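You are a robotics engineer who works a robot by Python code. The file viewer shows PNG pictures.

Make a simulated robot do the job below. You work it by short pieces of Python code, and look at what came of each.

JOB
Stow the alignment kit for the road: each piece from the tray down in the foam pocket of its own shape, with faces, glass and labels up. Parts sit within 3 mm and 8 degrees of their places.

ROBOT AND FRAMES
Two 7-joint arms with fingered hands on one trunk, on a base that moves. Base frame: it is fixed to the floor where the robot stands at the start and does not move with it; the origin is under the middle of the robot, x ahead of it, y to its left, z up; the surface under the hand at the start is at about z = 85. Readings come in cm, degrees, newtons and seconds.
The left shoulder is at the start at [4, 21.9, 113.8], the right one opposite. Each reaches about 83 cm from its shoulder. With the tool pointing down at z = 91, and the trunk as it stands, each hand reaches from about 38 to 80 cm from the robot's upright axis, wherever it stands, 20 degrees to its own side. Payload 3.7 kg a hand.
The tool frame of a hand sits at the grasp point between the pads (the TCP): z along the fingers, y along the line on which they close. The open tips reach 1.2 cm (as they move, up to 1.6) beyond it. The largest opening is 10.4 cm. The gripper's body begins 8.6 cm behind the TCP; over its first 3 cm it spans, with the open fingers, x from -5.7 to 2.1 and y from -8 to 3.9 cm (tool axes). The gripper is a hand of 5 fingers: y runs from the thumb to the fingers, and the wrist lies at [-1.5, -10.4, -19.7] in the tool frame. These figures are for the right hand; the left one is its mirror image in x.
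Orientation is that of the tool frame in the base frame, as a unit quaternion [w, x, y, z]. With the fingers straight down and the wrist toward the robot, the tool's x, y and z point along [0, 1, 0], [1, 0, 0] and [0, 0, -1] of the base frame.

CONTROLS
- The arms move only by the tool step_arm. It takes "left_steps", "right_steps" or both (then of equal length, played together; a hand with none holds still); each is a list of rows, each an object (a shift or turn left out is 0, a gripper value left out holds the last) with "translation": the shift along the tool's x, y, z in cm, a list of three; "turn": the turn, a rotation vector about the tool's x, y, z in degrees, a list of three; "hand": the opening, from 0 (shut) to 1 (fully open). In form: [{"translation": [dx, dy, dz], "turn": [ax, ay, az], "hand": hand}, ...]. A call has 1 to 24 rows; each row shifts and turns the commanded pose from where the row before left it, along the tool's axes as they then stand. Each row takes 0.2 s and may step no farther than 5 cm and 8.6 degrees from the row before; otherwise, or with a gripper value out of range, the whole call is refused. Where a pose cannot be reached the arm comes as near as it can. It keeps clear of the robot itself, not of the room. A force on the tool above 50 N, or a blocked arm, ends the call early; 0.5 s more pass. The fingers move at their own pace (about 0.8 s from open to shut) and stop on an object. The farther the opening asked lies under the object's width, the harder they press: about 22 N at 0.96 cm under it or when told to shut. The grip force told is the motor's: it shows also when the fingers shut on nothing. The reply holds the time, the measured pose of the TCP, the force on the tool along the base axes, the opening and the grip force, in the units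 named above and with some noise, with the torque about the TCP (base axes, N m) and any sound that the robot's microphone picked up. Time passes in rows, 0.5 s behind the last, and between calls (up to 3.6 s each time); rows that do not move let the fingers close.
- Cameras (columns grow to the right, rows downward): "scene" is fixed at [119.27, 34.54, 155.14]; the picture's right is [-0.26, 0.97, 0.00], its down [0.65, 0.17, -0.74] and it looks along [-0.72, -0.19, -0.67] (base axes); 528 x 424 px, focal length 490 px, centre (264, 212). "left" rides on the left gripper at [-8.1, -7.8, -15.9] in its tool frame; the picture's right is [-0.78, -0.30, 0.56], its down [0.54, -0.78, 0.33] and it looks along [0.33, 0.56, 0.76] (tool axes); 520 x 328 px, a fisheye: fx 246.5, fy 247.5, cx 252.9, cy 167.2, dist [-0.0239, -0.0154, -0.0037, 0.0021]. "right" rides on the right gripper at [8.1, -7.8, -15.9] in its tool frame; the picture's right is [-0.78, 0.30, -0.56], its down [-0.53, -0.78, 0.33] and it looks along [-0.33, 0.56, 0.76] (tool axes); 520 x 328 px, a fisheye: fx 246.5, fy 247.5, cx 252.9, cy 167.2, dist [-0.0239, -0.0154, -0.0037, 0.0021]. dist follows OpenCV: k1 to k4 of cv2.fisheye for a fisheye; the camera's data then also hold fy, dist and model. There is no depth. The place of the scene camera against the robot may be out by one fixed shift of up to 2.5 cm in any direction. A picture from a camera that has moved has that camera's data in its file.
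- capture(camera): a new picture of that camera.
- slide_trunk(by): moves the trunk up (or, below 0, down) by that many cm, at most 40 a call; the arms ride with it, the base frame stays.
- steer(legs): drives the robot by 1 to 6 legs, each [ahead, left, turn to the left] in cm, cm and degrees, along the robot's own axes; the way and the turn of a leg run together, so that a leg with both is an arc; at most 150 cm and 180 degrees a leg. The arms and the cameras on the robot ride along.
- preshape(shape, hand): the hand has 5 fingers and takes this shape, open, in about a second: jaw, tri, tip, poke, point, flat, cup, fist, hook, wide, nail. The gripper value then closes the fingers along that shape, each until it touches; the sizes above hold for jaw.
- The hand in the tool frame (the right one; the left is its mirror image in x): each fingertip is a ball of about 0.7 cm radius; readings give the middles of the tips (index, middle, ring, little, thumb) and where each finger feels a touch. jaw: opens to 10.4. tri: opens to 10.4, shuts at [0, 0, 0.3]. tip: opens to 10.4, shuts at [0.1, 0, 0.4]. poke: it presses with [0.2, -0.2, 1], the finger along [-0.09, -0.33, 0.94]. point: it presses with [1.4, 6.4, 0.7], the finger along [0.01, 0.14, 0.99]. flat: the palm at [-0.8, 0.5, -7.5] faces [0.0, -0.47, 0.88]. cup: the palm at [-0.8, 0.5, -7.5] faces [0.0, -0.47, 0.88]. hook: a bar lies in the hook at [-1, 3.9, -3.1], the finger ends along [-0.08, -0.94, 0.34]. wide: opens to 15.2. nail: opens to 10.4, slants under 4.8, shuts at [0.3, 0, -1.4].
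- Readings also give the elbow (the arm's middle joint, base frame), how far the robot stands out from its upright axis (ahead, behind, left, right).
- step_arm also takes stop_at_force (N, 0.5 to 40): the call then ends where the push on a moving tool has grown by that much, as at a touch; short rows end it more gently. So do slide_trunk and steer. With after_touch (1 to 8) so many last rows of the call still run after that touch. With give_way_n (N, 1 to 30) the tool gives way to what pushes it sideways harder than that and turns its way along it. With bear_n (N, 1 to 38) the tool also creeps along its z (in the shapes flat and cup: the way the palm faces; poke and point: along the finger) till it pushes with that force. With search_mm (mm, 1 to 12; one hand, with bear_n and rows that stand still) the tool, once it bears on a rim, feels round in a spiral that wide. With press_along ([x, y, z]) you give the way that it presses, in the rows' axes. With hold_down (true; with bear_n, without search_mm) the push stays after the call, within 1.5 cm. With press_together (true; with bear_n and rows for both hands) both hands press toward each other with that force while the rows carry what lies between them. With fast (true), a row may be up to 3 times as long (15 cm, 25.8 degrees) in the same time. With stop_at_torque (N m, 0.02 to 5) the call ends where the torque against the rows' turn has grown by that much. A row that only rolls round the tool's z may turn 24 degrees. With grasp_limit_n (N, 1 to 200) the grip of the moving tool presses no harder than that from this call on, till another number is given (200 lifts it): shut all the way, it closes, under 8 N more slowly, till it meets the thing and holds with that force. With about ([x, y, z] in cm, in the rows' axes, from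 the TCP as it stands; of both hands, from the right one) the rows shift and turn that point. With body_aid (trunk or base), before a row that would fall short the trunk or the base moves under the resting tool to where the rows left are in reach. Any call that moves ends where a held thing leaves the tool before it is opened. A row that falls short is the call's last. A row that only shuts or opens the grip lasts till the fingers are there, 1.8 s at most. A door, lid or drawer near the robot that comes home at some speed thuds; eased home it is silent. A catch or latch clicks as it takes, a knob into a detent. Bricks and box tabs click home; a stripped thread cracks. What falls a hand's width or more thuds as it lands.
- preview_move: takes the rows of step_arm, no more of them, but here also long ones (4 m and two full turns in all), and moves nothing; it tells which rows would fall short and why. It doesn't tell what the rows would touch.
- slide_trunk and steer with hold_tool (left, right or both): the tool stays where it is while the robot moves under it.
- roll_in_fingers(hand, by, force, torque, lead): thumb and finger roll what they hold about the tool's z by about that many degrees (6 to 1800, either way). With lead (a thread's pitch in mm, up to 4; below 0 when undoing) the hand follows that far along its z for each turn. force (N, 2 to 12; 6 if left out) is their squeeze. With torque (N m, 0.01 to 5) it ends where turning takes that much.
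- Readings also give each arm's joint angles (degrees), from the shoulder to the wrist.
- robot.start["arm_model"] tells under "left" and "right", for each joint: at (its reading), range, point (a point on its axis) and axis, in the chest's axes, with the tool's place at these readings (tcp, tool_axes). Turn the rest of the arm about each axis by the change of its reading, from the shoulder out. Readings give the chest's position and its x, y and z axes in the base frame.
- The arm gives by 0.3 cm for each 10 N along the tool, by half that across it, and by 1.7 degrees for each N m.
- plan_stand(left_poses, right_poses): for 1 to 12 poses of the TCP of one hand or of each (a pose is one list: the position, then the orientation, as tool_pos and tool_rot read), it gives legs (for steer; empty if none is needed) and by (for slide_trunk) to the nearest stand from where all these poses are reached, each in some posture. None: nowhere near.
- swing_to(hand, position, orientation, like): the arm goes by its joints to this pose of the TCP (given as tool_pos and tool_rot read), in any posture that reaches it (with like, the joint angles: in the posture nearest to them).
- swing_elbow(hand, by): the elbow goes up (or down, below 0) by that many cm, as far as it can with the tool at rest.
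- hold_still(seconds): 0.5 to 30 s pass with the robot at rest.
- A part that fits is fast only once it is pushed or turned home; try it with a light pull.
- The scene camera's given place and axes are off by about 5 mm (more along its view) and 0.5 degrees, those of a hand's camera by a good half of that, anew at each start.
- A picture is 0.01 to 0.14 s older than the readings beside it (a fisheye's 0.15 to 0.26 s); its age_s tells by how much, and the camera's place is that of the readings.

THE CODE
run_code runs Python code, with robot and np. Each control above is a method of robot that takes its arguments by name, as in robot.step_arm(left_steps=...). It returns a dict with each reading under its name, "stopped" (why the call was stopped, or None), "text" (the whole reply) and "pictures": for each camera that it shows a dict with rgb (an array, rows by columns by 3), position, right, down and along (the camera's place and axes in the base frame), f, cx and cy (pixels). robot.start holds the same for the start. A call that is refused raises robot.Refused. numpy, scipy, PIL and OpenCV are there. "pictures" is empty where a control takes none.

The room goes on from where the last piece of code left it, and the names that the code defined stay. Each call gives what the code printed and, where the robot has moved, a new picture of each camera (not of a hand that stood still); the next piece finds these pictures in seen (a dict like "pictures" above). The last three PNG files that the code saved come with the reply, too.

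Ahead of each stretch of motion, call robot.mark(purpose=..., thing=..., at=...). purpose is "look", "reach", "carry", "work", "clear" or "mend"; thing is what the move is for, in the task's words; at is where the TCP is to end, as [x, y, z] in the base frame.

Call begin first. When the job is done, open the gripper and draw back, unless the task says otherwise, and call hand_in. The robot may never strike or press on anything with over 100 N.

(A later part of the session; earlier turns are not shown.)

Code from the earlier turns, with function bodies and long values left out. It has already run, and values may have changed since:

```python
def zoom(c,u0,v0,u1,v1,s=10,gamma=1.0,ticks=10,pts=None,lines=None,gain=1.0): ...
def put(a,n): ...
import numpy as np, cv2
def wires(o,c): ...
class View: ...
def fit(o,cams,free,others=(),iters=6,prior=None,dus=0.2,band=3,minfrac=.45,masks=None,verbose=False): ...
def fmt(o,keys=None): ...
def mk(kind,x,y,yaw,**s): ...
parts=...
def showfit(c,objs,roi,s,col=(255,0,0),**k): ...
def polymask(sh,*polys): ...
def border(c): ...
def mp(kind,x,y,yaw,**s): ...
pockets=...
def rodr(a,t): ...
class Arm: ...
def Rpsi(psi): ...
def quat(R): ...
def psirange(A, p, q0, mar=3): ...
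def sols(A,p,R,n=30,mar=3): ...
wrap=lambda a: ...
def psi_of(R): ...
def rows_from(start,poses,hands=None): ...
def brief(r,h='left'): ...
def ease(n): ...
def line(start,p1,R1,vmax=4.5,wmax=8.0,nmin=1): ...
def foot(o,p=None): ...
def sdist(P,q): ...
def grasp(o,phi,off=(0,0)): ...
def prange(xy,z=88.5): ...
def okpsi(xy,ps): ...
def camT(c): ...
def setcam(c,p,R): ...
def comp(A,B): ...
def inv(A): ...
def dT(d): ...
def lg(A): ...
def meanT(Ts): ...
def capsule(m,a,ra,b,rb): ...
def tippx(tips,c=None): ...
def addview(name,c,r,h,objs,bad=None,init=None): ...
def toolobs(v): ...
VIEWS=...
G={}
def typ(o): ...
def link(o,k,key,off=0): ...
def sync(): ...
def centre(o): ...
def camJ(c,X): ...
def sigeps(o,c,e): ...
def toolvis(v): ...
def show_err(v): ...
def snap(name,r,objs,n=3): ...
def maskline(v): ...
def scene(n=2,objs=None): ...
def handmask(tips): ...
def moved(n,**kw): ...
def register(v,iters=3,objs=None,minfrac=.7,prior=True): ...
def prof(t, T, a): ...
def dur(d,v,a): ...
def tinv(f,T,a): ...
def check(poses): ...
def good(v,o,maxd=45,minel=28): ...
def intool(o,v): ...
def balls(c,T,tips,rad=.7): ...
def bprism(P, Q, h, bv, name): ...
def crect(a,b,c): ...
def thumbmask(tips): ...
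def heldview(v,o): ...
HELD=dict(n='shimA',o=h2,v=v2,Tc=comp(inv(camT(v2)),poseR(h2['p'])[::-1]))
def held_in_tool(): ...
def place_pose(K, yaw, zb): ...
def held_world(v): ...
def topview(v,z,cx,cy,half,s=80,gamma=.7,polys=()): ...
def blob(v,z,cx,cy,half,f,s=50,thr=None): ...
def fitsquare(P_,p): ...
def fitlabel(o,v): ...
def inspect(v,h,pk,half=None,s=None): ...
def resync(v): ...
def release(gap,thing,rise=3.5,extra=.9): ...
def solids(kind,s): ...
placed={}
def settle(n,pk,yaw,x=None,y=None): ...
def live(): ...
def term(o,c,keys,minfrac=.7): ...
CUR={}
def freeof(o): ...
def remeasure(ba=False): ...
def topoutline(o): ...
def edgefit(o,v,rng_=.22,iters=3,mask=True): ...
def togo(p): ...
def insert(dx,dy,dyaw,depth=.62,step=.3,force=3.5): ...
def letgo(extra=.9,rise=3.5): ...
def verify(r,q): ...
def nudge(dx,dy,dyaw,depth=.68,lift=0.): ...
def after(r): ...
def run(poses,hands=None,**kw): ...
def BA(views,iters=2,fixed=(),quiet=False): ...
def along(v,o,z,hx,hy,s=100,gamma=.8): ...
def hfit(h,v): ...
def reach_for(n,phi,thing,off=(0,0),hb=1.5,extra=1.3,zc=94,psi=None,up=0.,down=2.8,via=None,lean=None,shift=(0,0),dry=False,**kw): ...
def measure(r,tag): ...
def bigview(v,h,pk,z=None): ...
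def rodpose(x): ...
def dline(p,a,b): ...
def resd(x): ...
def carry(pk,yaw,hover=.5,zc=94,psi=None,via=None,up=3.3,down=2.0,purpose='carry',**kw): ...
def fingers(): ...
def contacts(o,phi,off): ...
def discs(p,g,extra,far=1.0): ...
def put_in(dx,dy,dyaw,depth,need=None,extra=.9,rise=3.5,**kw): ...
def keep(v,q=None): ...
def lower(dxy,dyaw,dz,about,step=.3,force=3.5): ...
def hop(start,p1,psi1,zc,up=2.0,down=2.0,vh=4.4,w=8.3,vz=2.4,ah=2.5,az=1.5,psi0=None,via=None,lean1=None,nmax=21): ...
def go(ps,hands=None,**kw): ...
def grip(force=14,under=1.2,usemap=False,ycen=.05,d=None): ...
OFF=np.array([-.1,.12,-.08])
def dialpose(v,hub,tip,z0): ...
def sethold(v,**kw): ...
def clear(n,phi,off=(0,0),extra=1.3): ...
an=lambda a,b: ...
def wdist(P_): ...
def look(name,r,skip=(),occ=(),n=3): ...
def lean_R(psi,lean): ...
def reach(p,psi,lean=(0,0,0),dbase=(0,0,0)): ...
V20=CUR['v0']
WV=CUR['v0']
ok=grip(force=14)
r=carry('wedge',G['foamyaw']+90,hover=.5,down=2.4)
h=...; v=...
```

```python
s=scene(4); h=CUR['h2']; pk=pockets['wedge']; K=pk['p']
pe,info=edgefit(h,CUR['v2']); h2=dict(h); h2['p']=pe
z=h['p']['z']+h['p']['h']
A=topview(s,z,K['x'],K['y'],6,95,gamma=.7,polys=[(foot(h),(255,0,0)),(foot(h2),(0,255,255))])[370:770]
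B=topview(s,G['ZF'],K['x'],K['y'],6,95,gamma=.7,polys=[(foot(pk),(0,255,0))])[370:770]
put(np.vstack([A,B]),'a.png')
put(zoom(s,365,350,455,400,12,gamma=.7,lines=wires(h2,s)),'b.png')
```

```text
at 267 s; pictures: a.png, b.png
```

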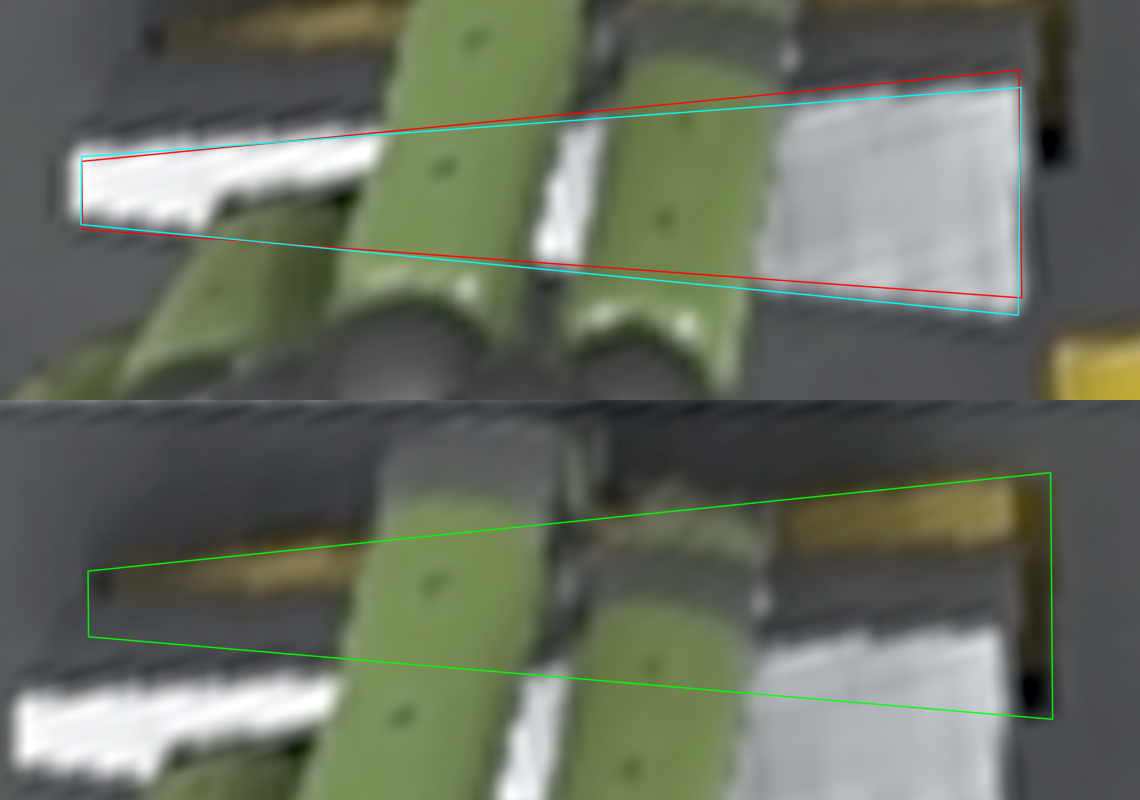

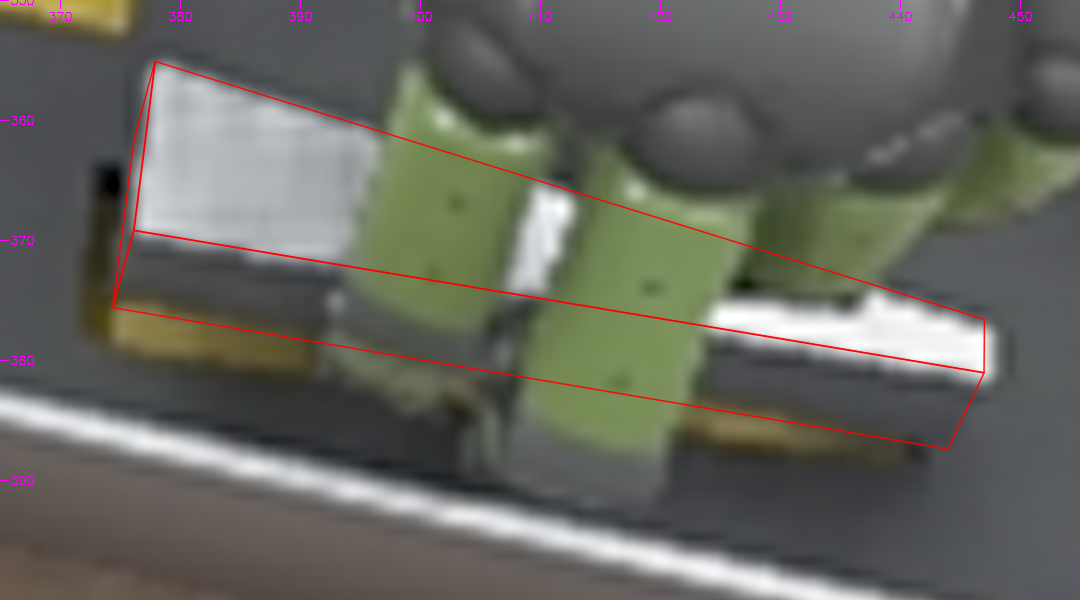

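```python
r=put_in(-.06,-.22,1.3,.48,extra=.8)
```

```text
t=269.0  pos [77.09 44.24 89.19] psi 2.6 err [ 0.02 -0.09  0.24] F [-0.37, 2.08, 1.69] M [-0.03, -0.02, -0.03] gap 1.4 grip 14.4 q [95, 64, -106, 81, 77, -44, 28]
    tips [[-0.98, 1.36, 0.32], [0.94, 1.28, 0.33], [-0.04, -1.29, 0.21]] touch [[-0.89, 0.82, 0.24], [0.83, 0.89, 0.42], None, None, [-0.09, -0.77, 0.16]]
reg wedge3 4 eps rms 0.14 last 0.027 pres [ 1.5  0.5 -1.3  0.2  0.6 -1.1]
vis-cmd [0.1  0.03 0.39] [-0.02 -0.38  0.22]  read-vis [-0.03 -0.15 -0.1 ] [-0.05 -0.02 -0.14]
depth in pocket 0.34 | edges: dx 0.11 dy 0.01 dyaw -2.6 n 116 med 0.010 grow -0.02
t=270.9  pos [77.11 44.38 92.62] psi 2.6 err [0.04 0.05 0.17] F [0.3, -0.1, -0.2] M [0.02, -0.02, 0.02] gap 2.72 grip 0.2 q [98, 65, -104, 82, 79, -49, 26]
reg in_wedge4 4 eps rms 0.13 last 0.01 pres [ 0.   0.6  2.5 -0.3 -0.7 -1.7]
after release: dx 0.08 dy 0.01 dyaw -0.1 n 140 med 0.009 grow -0.03
at 271 s; pictures: scene, left, c.png, b.png
```

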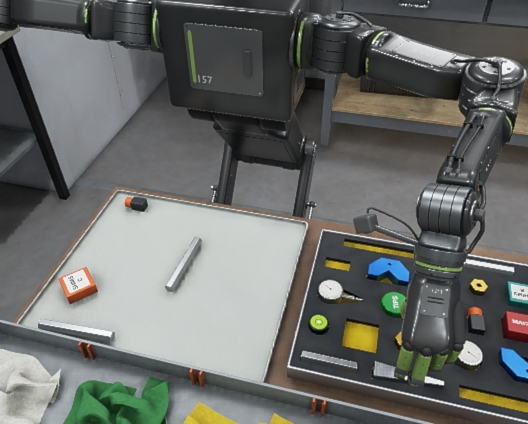

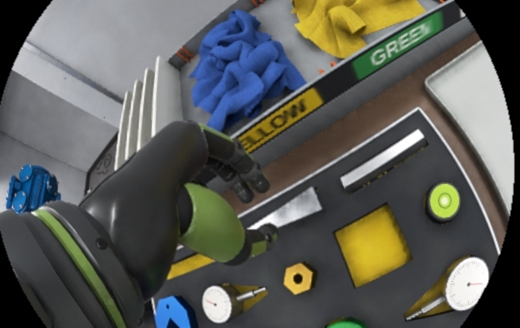

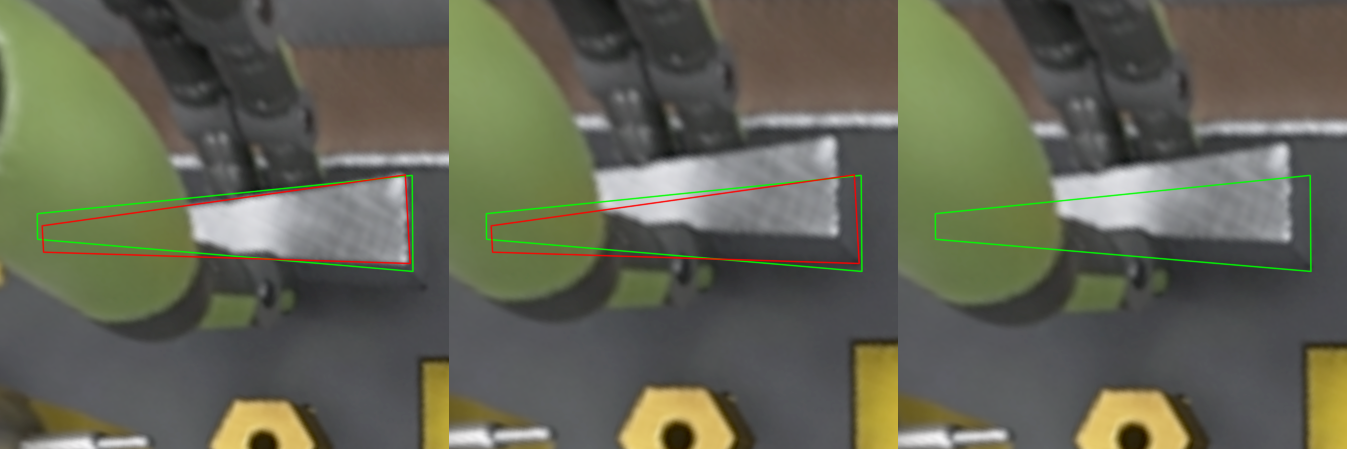

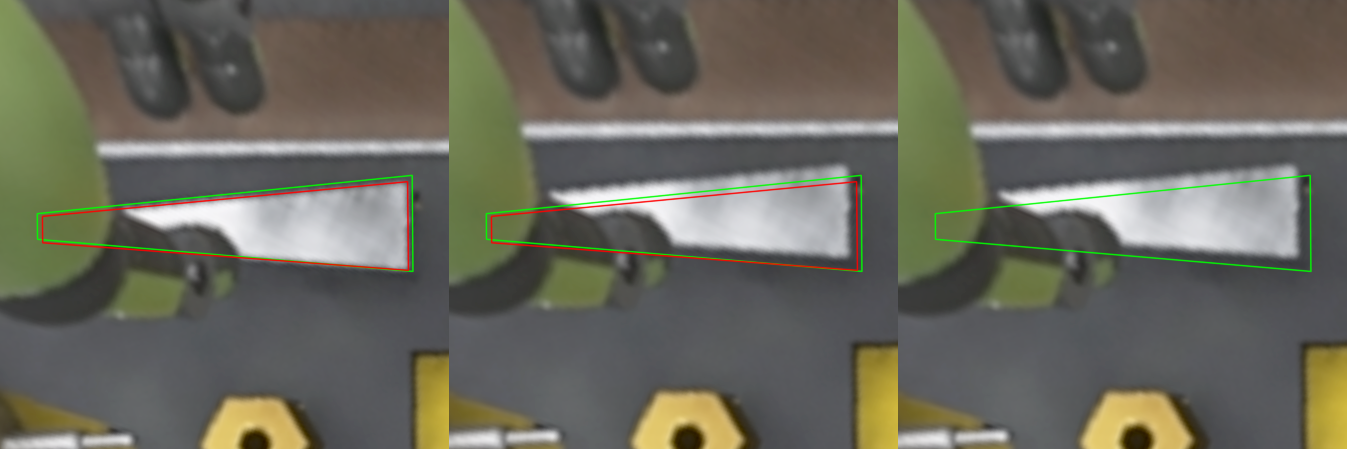

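```python
VIEWS.append(CUR['v4'])
NOLM=('rod','dial','mirror','clamp','box','wedge')
o=parts['shimC']; h=dict(kind=o['kind'],p=dict(o['p']),name='x')
for i in range(2):
    pe,info=edgefit(h,V20,rng_=.3); h['p'].update(pe)
print(fmt(o,('x','y','yaw')),'->',fmt(h,('x','y','yaw')),info)
moved('shimC',x=pe['x'],y=pe['y'],yaw=pe['yaw']); sync()
OFF[:]=(0.25,-.1,0.12)
r=reach_for('shimC',270,'SHIMS C box',hb=1.55,extra=1.4)
s=scene(3); put(zoom(s,365,350,455,400,12,gamma=.7,lines=wires(placed['wedge'],s)),'b.png')
```

```text
x=73.18 y=-12.35 yaw=48.77 -> x=73.17 y=-12.32 yaw=48.70 n 146 med 0.006 grow -0.01
shimC w 5.12 psi -41.3 [ 73.17 -12.32  87.4 ] clear [(3.2, 'rodL2'), (11.1, 'rodL1')] rows 20
t=275.5  pos [ 73.03 -12.34  87.46] psi -41.1 err [ 0.11 -0.12  0.18] F [0.1, -0.14, 0.14] M [0.0, 0.02, 0.01] gap 6.45 grip 0.0 q [90, 1, -102, 71, 70, -47, 41]
reg shimC0 0 eps rms -1.00 last 0.0 pres [ 0.  0.  0. -0. -0. -0.]
vis-cmd [ 0.26 -0.03  0.2 ] [-0.28 -0.3   0.26]  read-vis [0. 0. 0.] [0. 0. 0.]
map x=73.17 y=-12.32 yaw=48.70 | seen x=73.21 y=-12.26 yaw=48.44 (array([0.01, 0.01, 1.99]), array([ 0.01,  0.03, -0.17]), np.float64(89.5))
at 276 s; pictures: scene, left, a.png, b.png
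```

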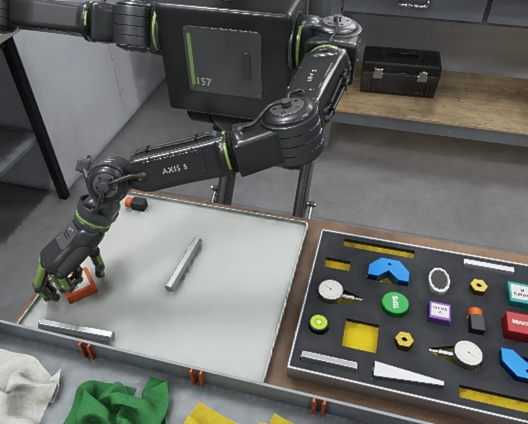

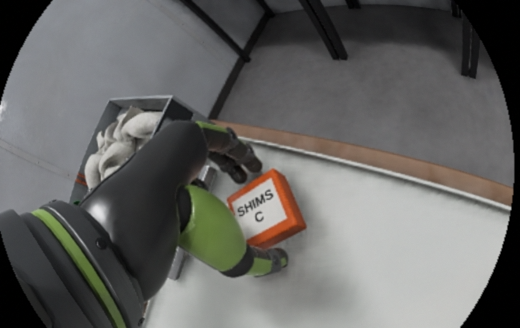

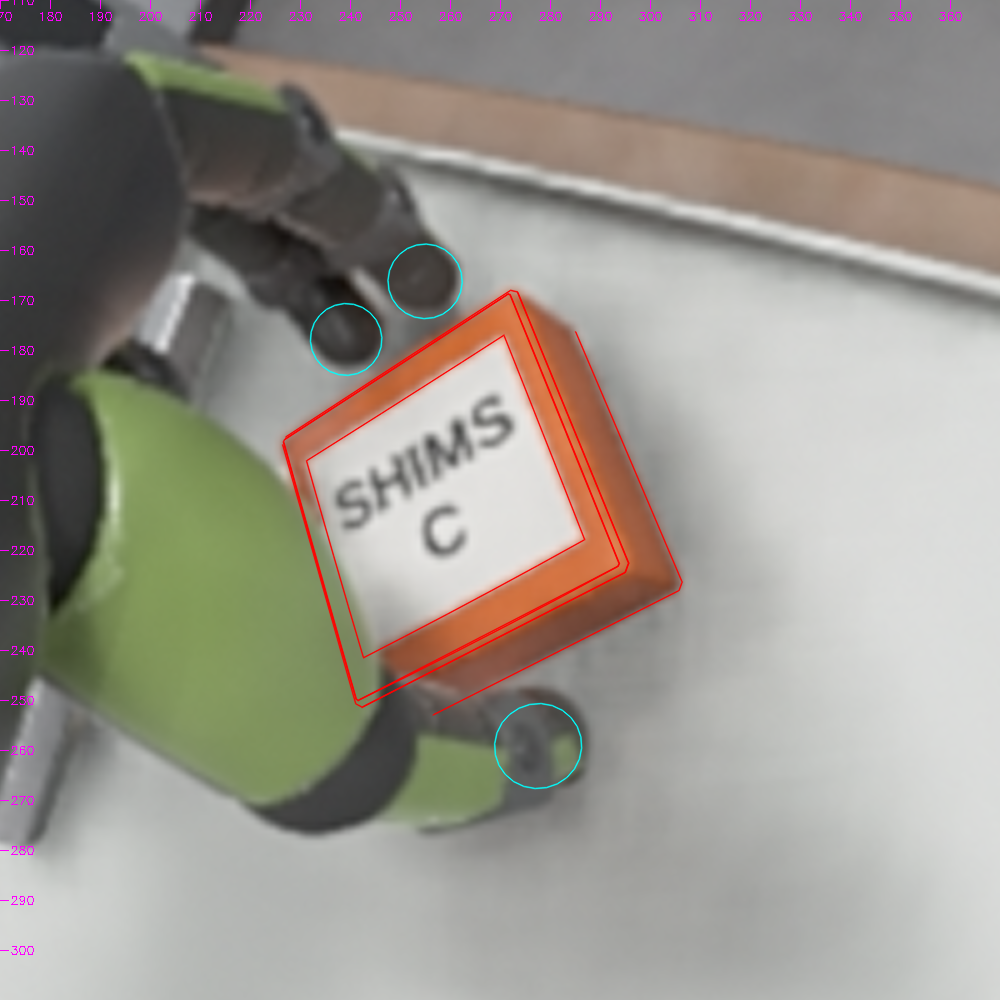

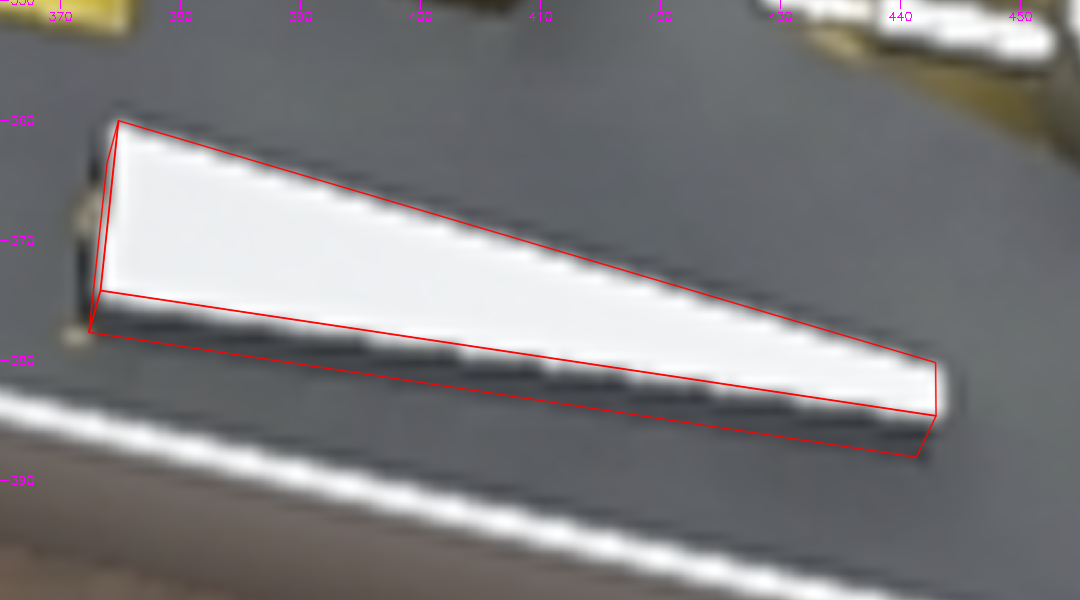

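```python
ok=grip(force=14); print(ok)
if ok:
    OFF[:]=(0.1,-.02,0.12)
    r=carry('shimC',G['foamyaw']+90,hover=.5,down=2.4)
    v=CUR['v2']; h=CUR['h2']; pk=pockets['shimC']; K=pk['p']
    A=topview(v,h['p']['z'],K['x']-.3,K['y']-.5,3.5,95,gamma=.6,polys=[(foot(h),(255,0,0))])
    B=topview(v,G['ZF'],K['x']-.3,K['y']-.5,3.5,95,gamma=.6,polys=[(foot(pk),(0,255,0))])
    put(np.hstack([A,B]),'b.png')
```

```text
t=276.6  pos [ 73.03 -12.35  87.45] psi -41.1 err [ 0.11 -0.13  0.17] F [-0.39, 0.17, 0.06] M [-0.01, 0.06, -0.01] gap 4.76 grip 14.4 q [90, 1, -102, 71, 70, -47, 41]
    tips [[-0.77, 3.05, 0.36], [1.01, 3.15, 0.34], [0.03, -3.05, 0.25]] touch [[-0.78, 2.61, 0.44], [0.92, 2.56, 0.27], None, None, [0.03, -2.54, 0.26]]
reg shimC1 0 eps rms -1.00 last 0.0 pres [ 0.  0. -0. -0.  0. -0.]
gripped x=73.19 y=-12.45 yaw=48.48 (array([-0.13,  0.13,  1.98]), array([-0.13,  0.14, -0.19]), np.float64(89.5))
   edges say {'x': -0.0, 'y': -0.0, 'yaw': -0.03} n 111 med 0.006 grow -0.01
True
carry to [71.35 38.03 90.36] psi 0.9 rows 21
t=281.6  pos [71.41 38.04 90.38] psi 1.0 err [ 0.16 -0.01  0.14] F [-0.04, 0.29, -1.69] M [-0.01, 0.0, 0.0] gap 4.67 grip 13.6 q [101, 70, -110, 103, 66, -51, 44]
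    tips [[-0.81, 3.0, 0.32], [0.91, 3.1, 0.39], [0.03, -3.05, 0.25]] touch [[-0.78, 2.59, 0.41], [0.91, 2.58, 0.4], None, None, [-0.05, -2.62, 0.26]]
reg shimC2 2 eps rms 0.03 last 0.005 pres [ 0.5  1.6 -0.8  0.1  0.1  0.3]
vis-cmd [0.31 0.04 0.19] [ 0.23 -0.   -0.05]  read-vis [-0.13 -0.04 -0.07] [-0.01 -0.01  0.04]
to go: as gripped dx -0.21 dy -0.07 dyaw 0.0 | fit dx -0.18 dy -0.09 dyaw 0.3 | edges dx -0.18 dy -0.09 dyaw 0.2 n 110 med 0.007 grow -0.01 | above foam 0.57
at 282 s; pictures: scene, left, c.png, a.png, b.png
```

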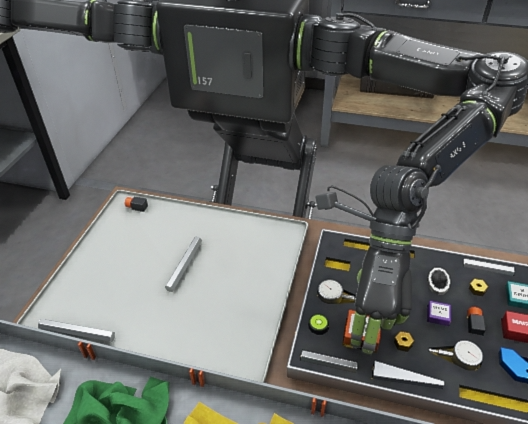

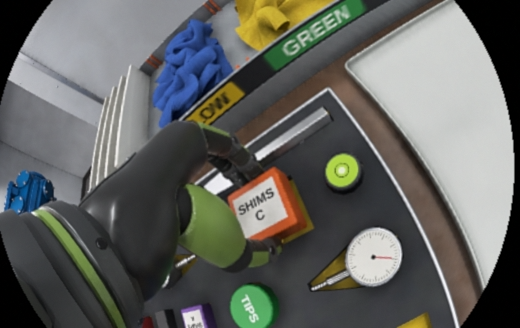

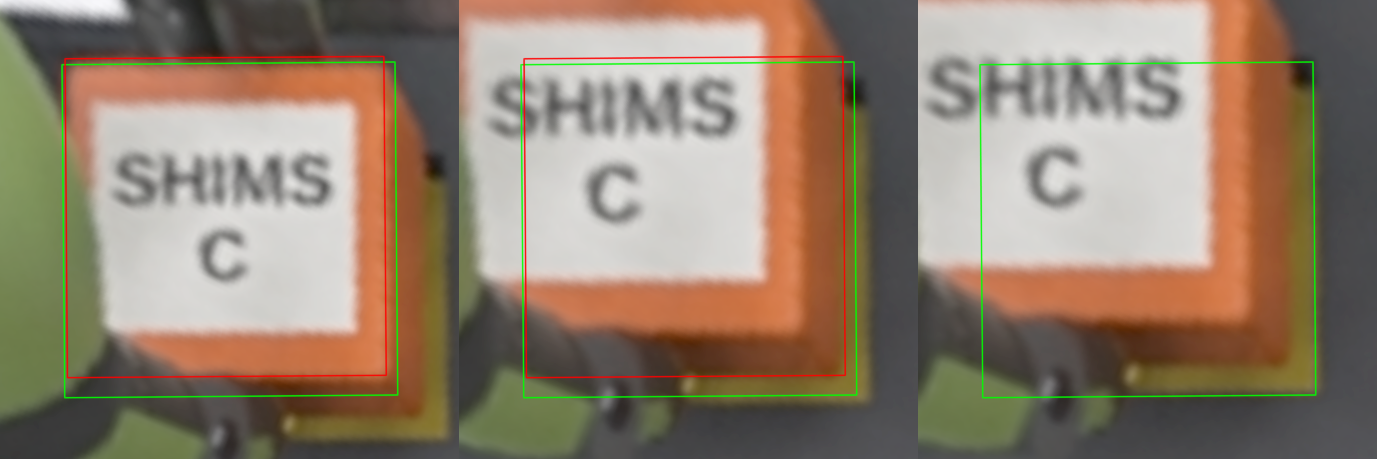

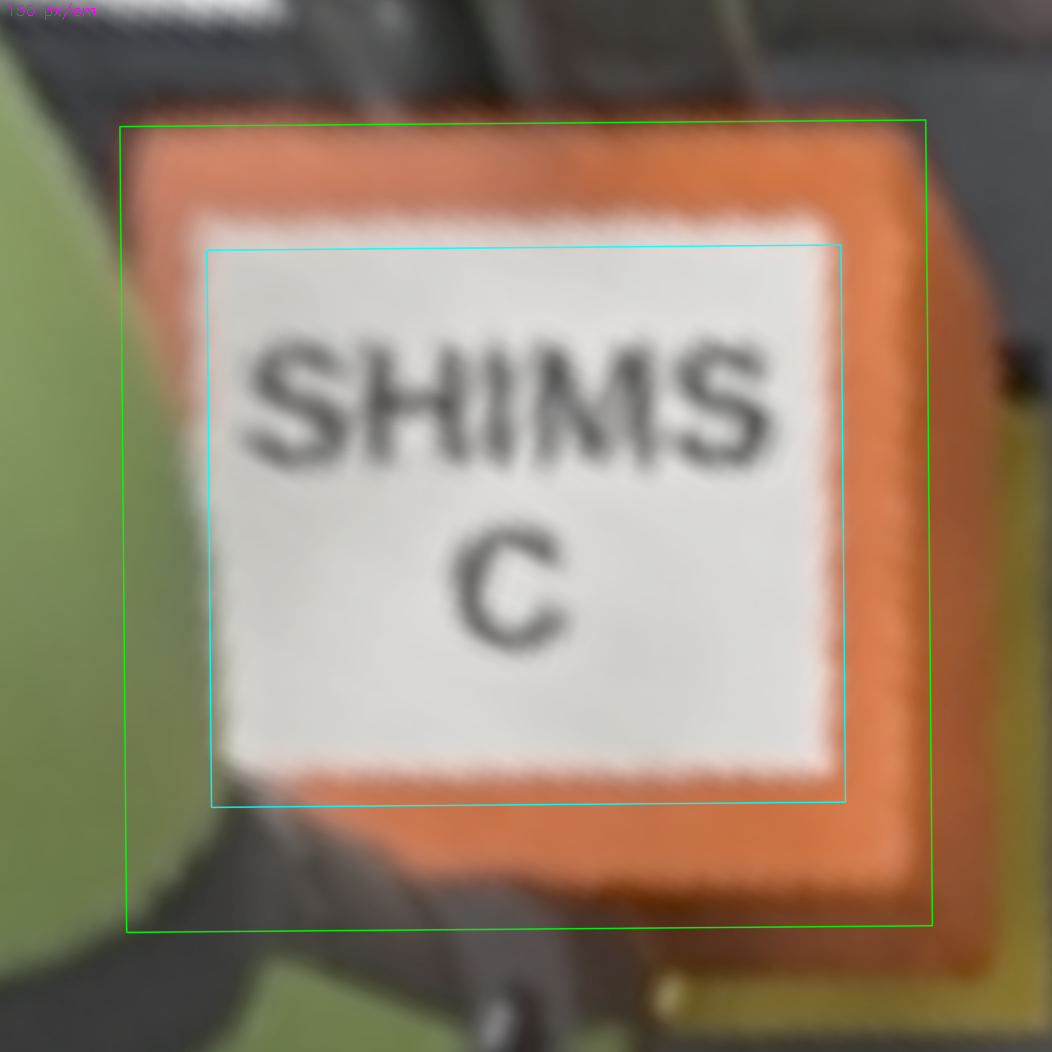

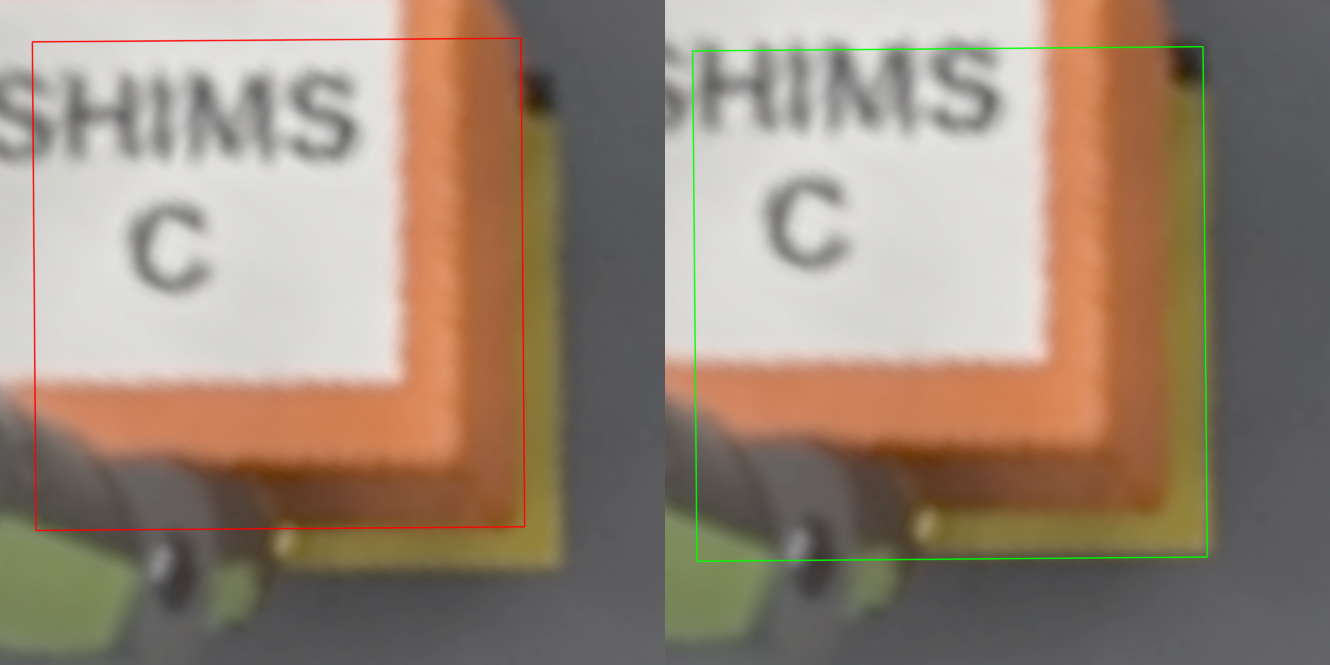

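```python
r=put_in(-.13,-.11,.2,.6,extra=.8)
```

```text
t=283.3 STOP stopped in row 6 (left hand): the force on the tool changed by as much pos [71.35 37.96 89.69] psi 1.6 err [0.23 0.02 0.62] F [0.0, 2.3, 0.1] M [0.0, -0.04, 0.03] gap 4.64 grip 14.1 q [100, 70, -109, 103, 65, -50, 46]
    tips [[-0.97, 2.99, 0.4], [0.91, 3.1, 0.39], [0.03, -3.05, 0.25]] touch [[-0.89, 2.58, 0.45], [0.87, 2.59, 0.36], None, None, [0.0, -2.6, 0.33]]
reg shimC3 2 eps rms 0.04 last 0.004 pres [-0.3  0.9 -0.6  0.1  0.1  0.4]
vis-cmd [ 0.34 -0.05  0.68] [-0.24 -0.12  0.29]  read-vis [-0.08  0.03 -0.05] [-0.02 -0.01  0.05]
depth in pocket 0.11 | edges: dx -0.07 dy 0.02 dyaw -0.6 n 107 med 0.008 grow -0.01
NOT RELEASED
at 283 s; pictures: scene, left, c.png
```

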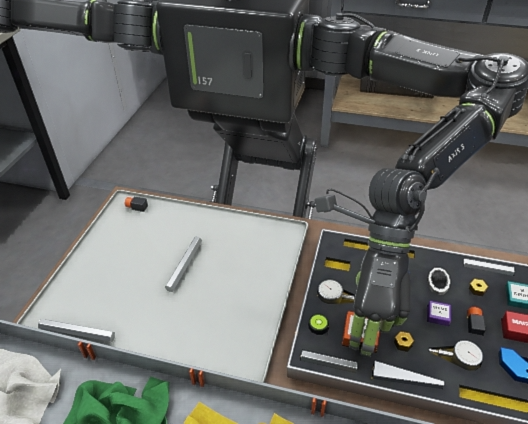

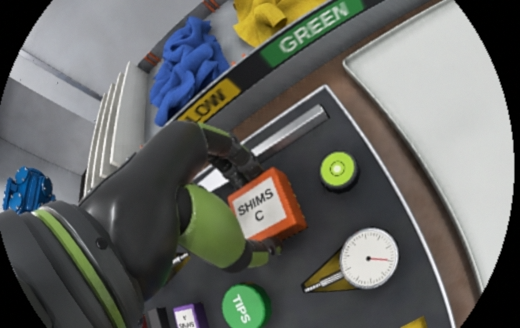

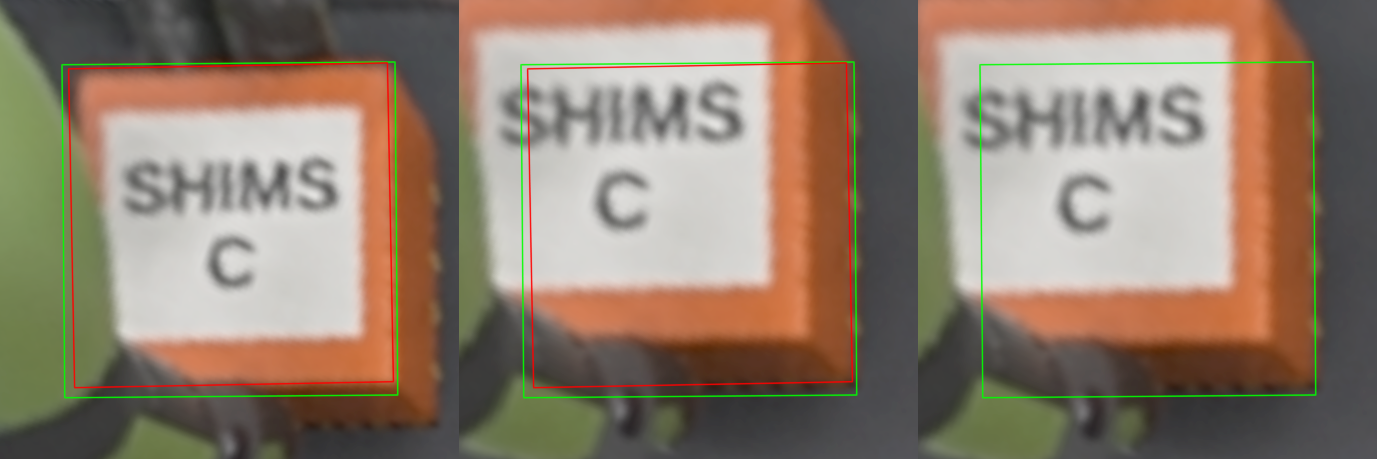

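```python
r=nudge(-.03,.09,-.4,depth=.6,lift=.1)
F=np.array(r['left_wrist_force']); print(F)
if CUR['dep']>.42 and np.hypot(F[0],F[1])<2.2: r=letgo(.8)
```

```text
t=284.6  pos [71.3  38.08 89.15] psi 1.0 err [ 0.21  0.05 -0.09] F [1.5, -0.1, -1.7] M [0.01, -0.02, -0.02] gap 4.63 grip 13.7 q [99, 70, -109, 103, 65, -49, 45]
    tips [[-0.94, 3.09, 0.34], [0.74, 3.06, 0.43], [0.03, -3.05, 0.25]] touch [[-0.91, 2.63, 0.42], [0.78, 2.57, 0.44], None, None, [0.07, -2.56, 0.3]]
reg shimC3 2 eps rms 0.07 last 0.009 pres [-0.7  0.7 -1.4  0.3  0.3  0.7]
vis-cmd [ 0.3   0.01 -0.03] [-0.22 -0.08  0.16]  read-vis [-0.06  0.06 -0.12] [-0.03 -0.03  0.07]
depth in pocket 0.66 | edges: dx -0.01 dy 0.02 dyaw 0.0 n 112 med 0.007 grow -0.01
[ 1.5 -0.1 -1.7]
t=286.4  pos [71.29 37.95 92.58] psi 1.1 err [ 0.2  -0.08 -0.16] F [0.0, 0.3, 0.2] M [0.01, 0.02, 0.02] gap 5.92 grip 0.1 q [102, 70, -107, 103, 69, -54, 42]
reg in_shimC4 2 eps rms 0.18 last 0.038 pres [-0.5 -0.1  4.4 -0.5 -0.2  0.1]
after release: dx 0.00 dy 0.08 dyaw -0.0 n 146 med 0.006 grow 0.00
at 286 s; pictures: scene, left, c.png, b.png
```

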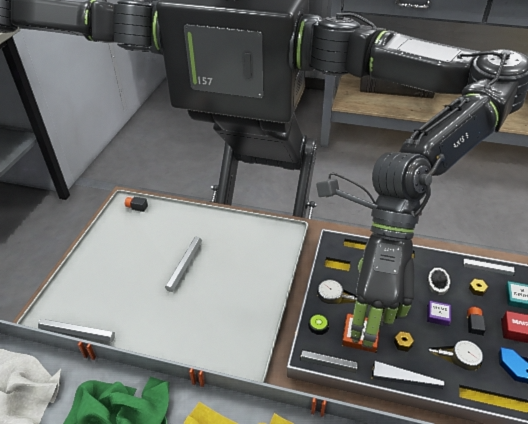

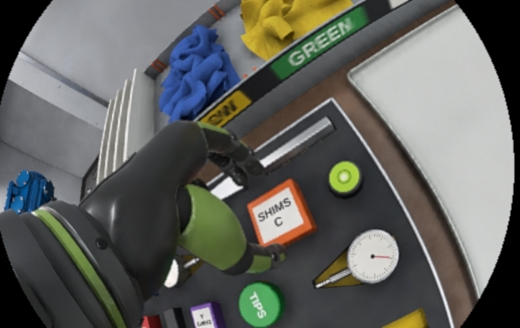

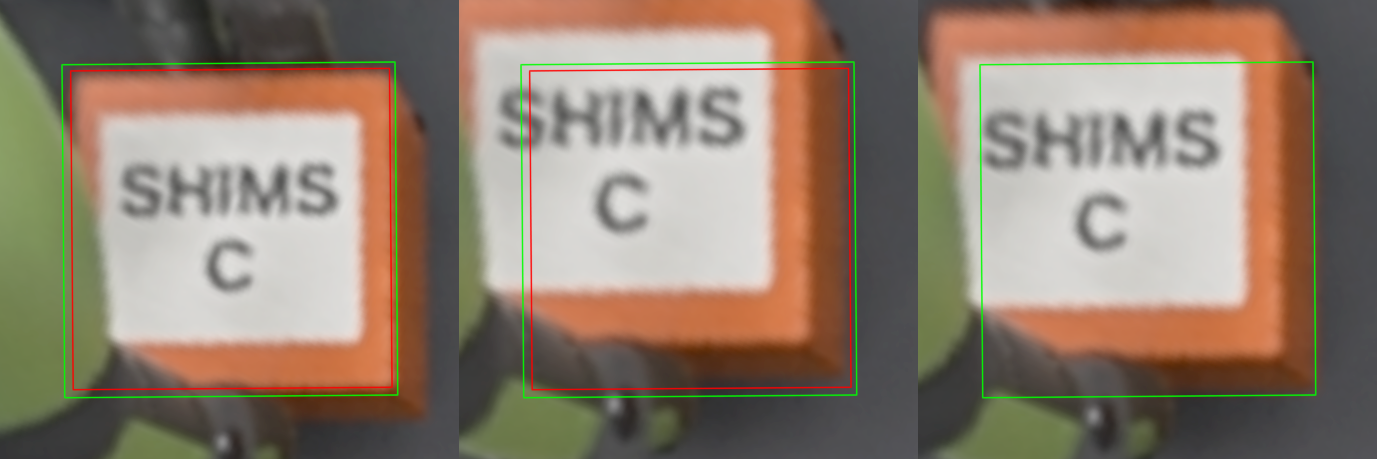

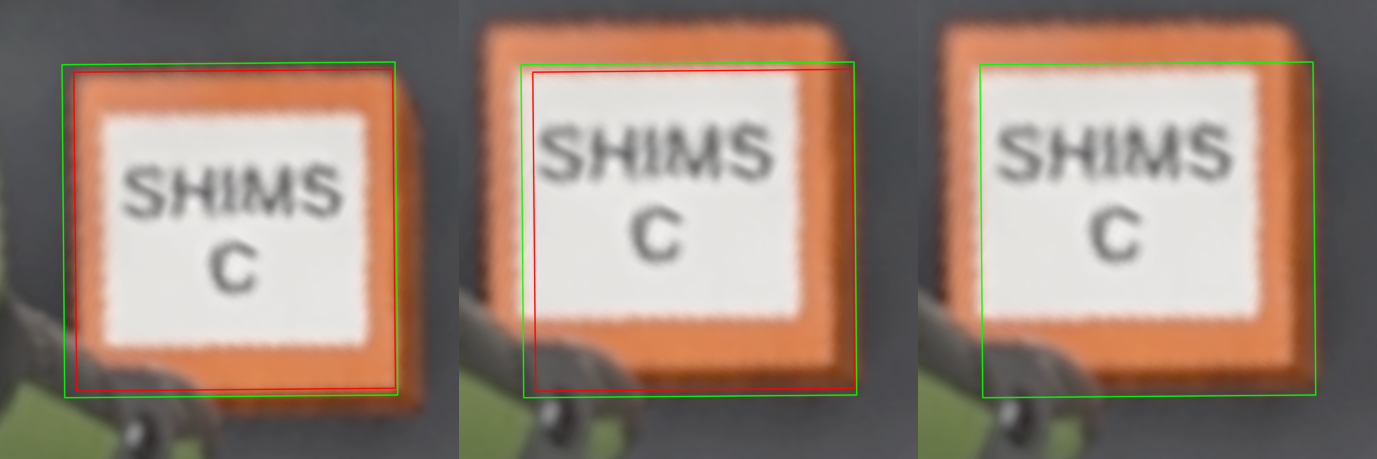

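```python
keep(CUR['v4'],placed['shimC'])
o=parts['clamp1']; h=dict(kind=o['kind'],p=dict(o['p']),name='x')
fit(h,[WV],['x','y','yaw'],dus=.02,iters=5); print(fmt(o,('x','y','yaw')),'->',fmt(h,('x','y','yaw')))
OFF[:]=(0.2,-.25,0.2)
r=reach_for('clamp1',90,'clamp',off=(-.7,0),hb=1.62,extra=1.3)
```

```text
x=50.22 y=-12.20 yaw=-89.75 -> x=50.22 y=-12.20 yaw=-90.60
clamp1 w 2.00 psi 0.2 [ 50.22 -11.5   87.47] clear [(13.7, 'rodL1'), (26.5, 'rodL2')] rows 19
t=291.0  pos [ 50.56 -11.37  87.41] psi 0.6 err [ 0.54 -0.12  0.14] F [-0.23, -0.24, 0.16] M [0.02, -0.02, 0.03] gap 3.33 grip 0.2 q [84, -10, -98, 110, 50, -105, 119]
reg clamp10 0 eps rms -1.00 last 0.0 pres [ 0.  0.  0. -0. -0. -0.]
vis-cmd [ 0.5  -0.14  0.04] [-0.28 -0.19  0.38]  read-vis [0. 0. 0.] [-0. -0.  0.]
map x=50.22 y=-12.20 yaw=-89.75 | seen x=50.29 y=-12.15 yaw=-90.52 (array([-0.74, -0.25,  1.82]), array([-0.75, -0.24, -0.4 ]), np.float64(-91.1))
at 291 s; pictures: scene, left, a.png
```

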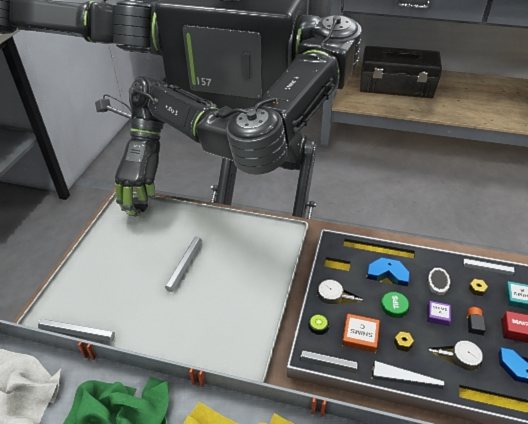

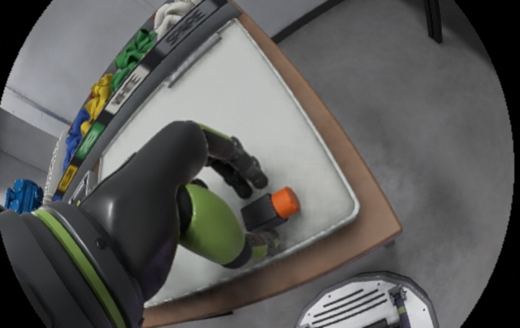

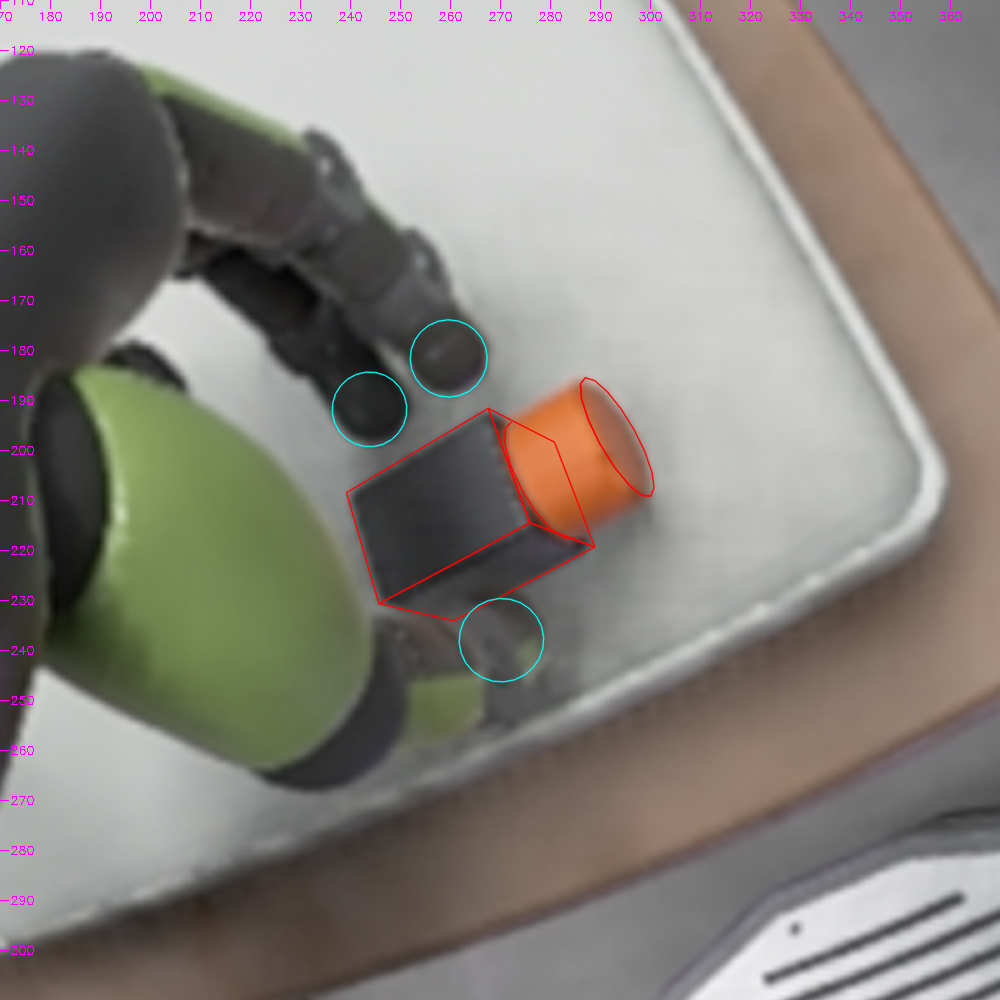

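```python
ok=grip(force=14,d=(-.27,0,.12)); print(ok)
v=CUR['v1']; put(zoom(v,225,170,315,250,11,gamma=.6,lines=wires(HELD['o'],v)),'b.png')
```

```text
t=292.7  pos [ 50.24 -11.44  87.52] psi 0.6 err [ 0.49 -0.19  0.13] F [0.07, -0.05, 0.5] M [-0.02, 0.0, 0.0] gap 1.77 grip 14.1 q [82, -10, -97, 111, 48, -106, 118]
    tips [[-0.94, 1.47, 0.39], [0.72, 1.63, 0.5], [-0.01, -1.61, 0.24]] touch [[-0.89, 1.09, 0.41], [0.86, 1.06, 0.45], None, None, [0.11, -1.06, 0.34]]
reg clamp11 0 eps rms -1.00 last 0.0 pres [ 0.  0.  0. -0. -0. -0.]
gripped x=50.49 y=-12.18 yaw=-88.39 (array([-0.78,  0.18,  2.03]), array([-0.78,  0.19, -0.19]), np.float64(-89.0))
   edges say {'x': -0.02, 'y': -0.03, 'yaw': 0.44} n 71 med 0.023 grow 0.04
True
at 293 s; pictures: scene, left, b.png
```

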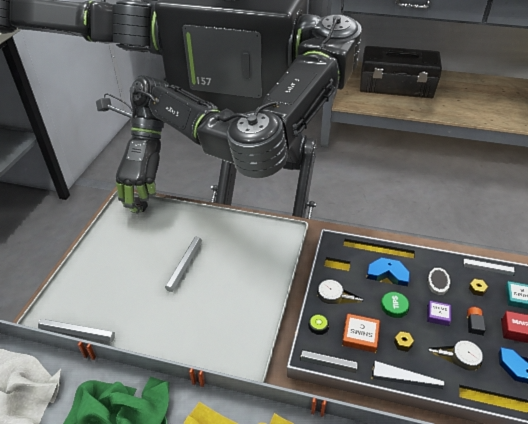

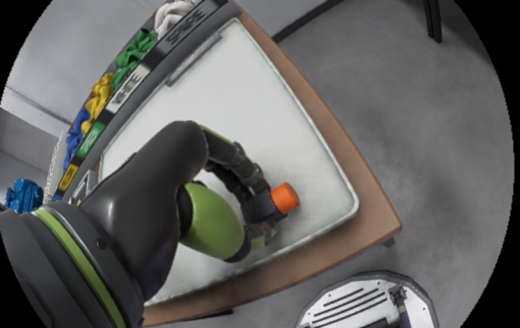

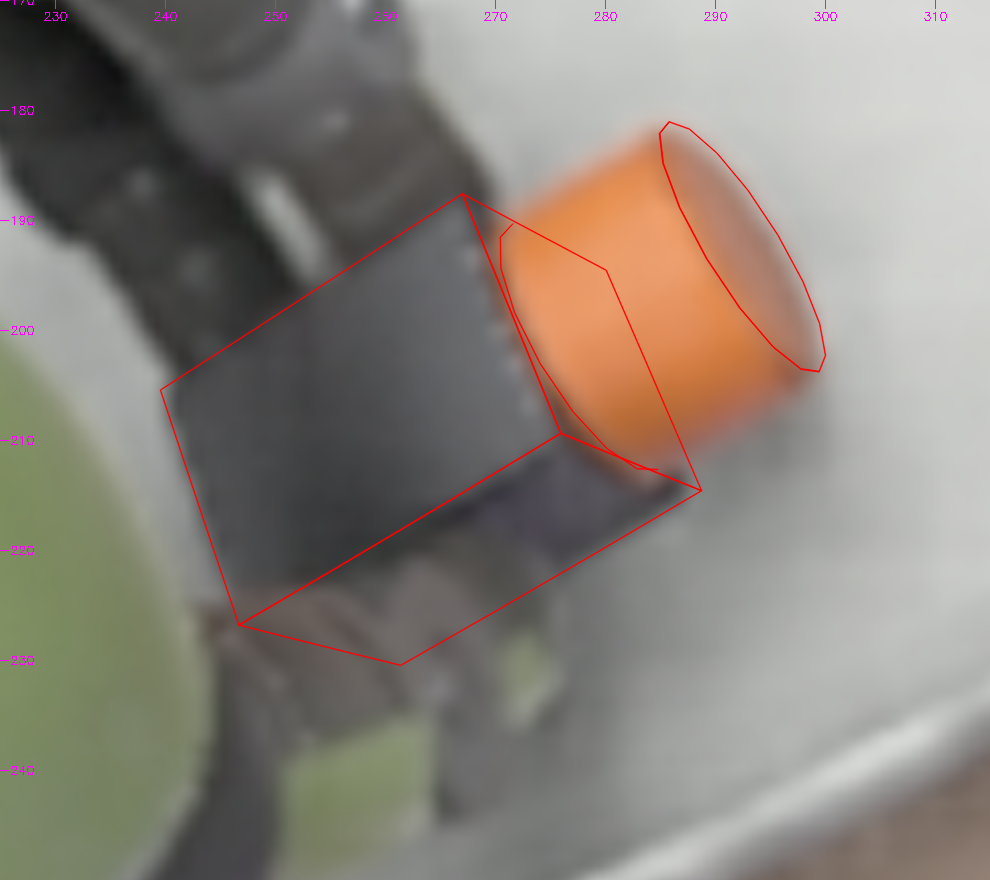

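```python
sethold(v,x=50.44,y=-12.15,yaw=-89.3)
OFF[:]=(0.08,-.03,0.08)
r=carry('clamp_n',G['foamyaw']-90,hover=.5,down=2.4,via=(3.5,0))
if r:
    v=CUR['v2']; put(zoom(v,220,165,320,250,10,gamma=.7,gain=1.4,lines=wires(CUR['h2'],v)+wires(pockets['clamp_n'],v)),'b.png')
```

```text
held x=50.44 y=-12.15 yaw=-89.30 (array([-0.75,  0.13,  2.03]), array([-0.76,  0.14, -0.19]), np.float64(-89.9))
carry to [57.27 32.61 90.42] psi 0.4 rows 21
t=297.0  pos [57.47 32.59 90.19] psi 0.6 err [ 0.28 -0.05 -0.15] F [-0.03, 0.0, -1.04] M [0.02, -0.01, 0.02] gap 1.69 grip 13.5 q [90, 86, -99, 136, 52, -63, 61]
    tips [[-0.94, 1.47, 0.39], [0.86, 1.57, 0.37], [0.11, -1.62, 0.27]] touch [[-0.74, 1.05, 0.4], [0.92, 1.09, 0.39], None, None, [0.03, -1.03, 0.32]]
reg clamp12 3 eps rms 0.05 last 0.021 pres [-0.5  0.1 -1.7 -0.5  0.1  0.8]
vis-cmd [ 0.27 -0.13  0.07] [-0.32 -0.19  0.17]  read-vis [-0.01  0.04 -0.14] [0.02 0.03 0.06]
to go: as gripped dx -0.20 dy 0.11 dyaw -0.2 | fit dx -0.17 dy 0.15 dyaw -0.9 | edges dx -0.12 dy 0.24 dyaw 1.5 n 69 med 0.016 grow -0.01 | above foam 0.50
at 297 s; pictures: scene, left, c.png, a.png, b.png
```

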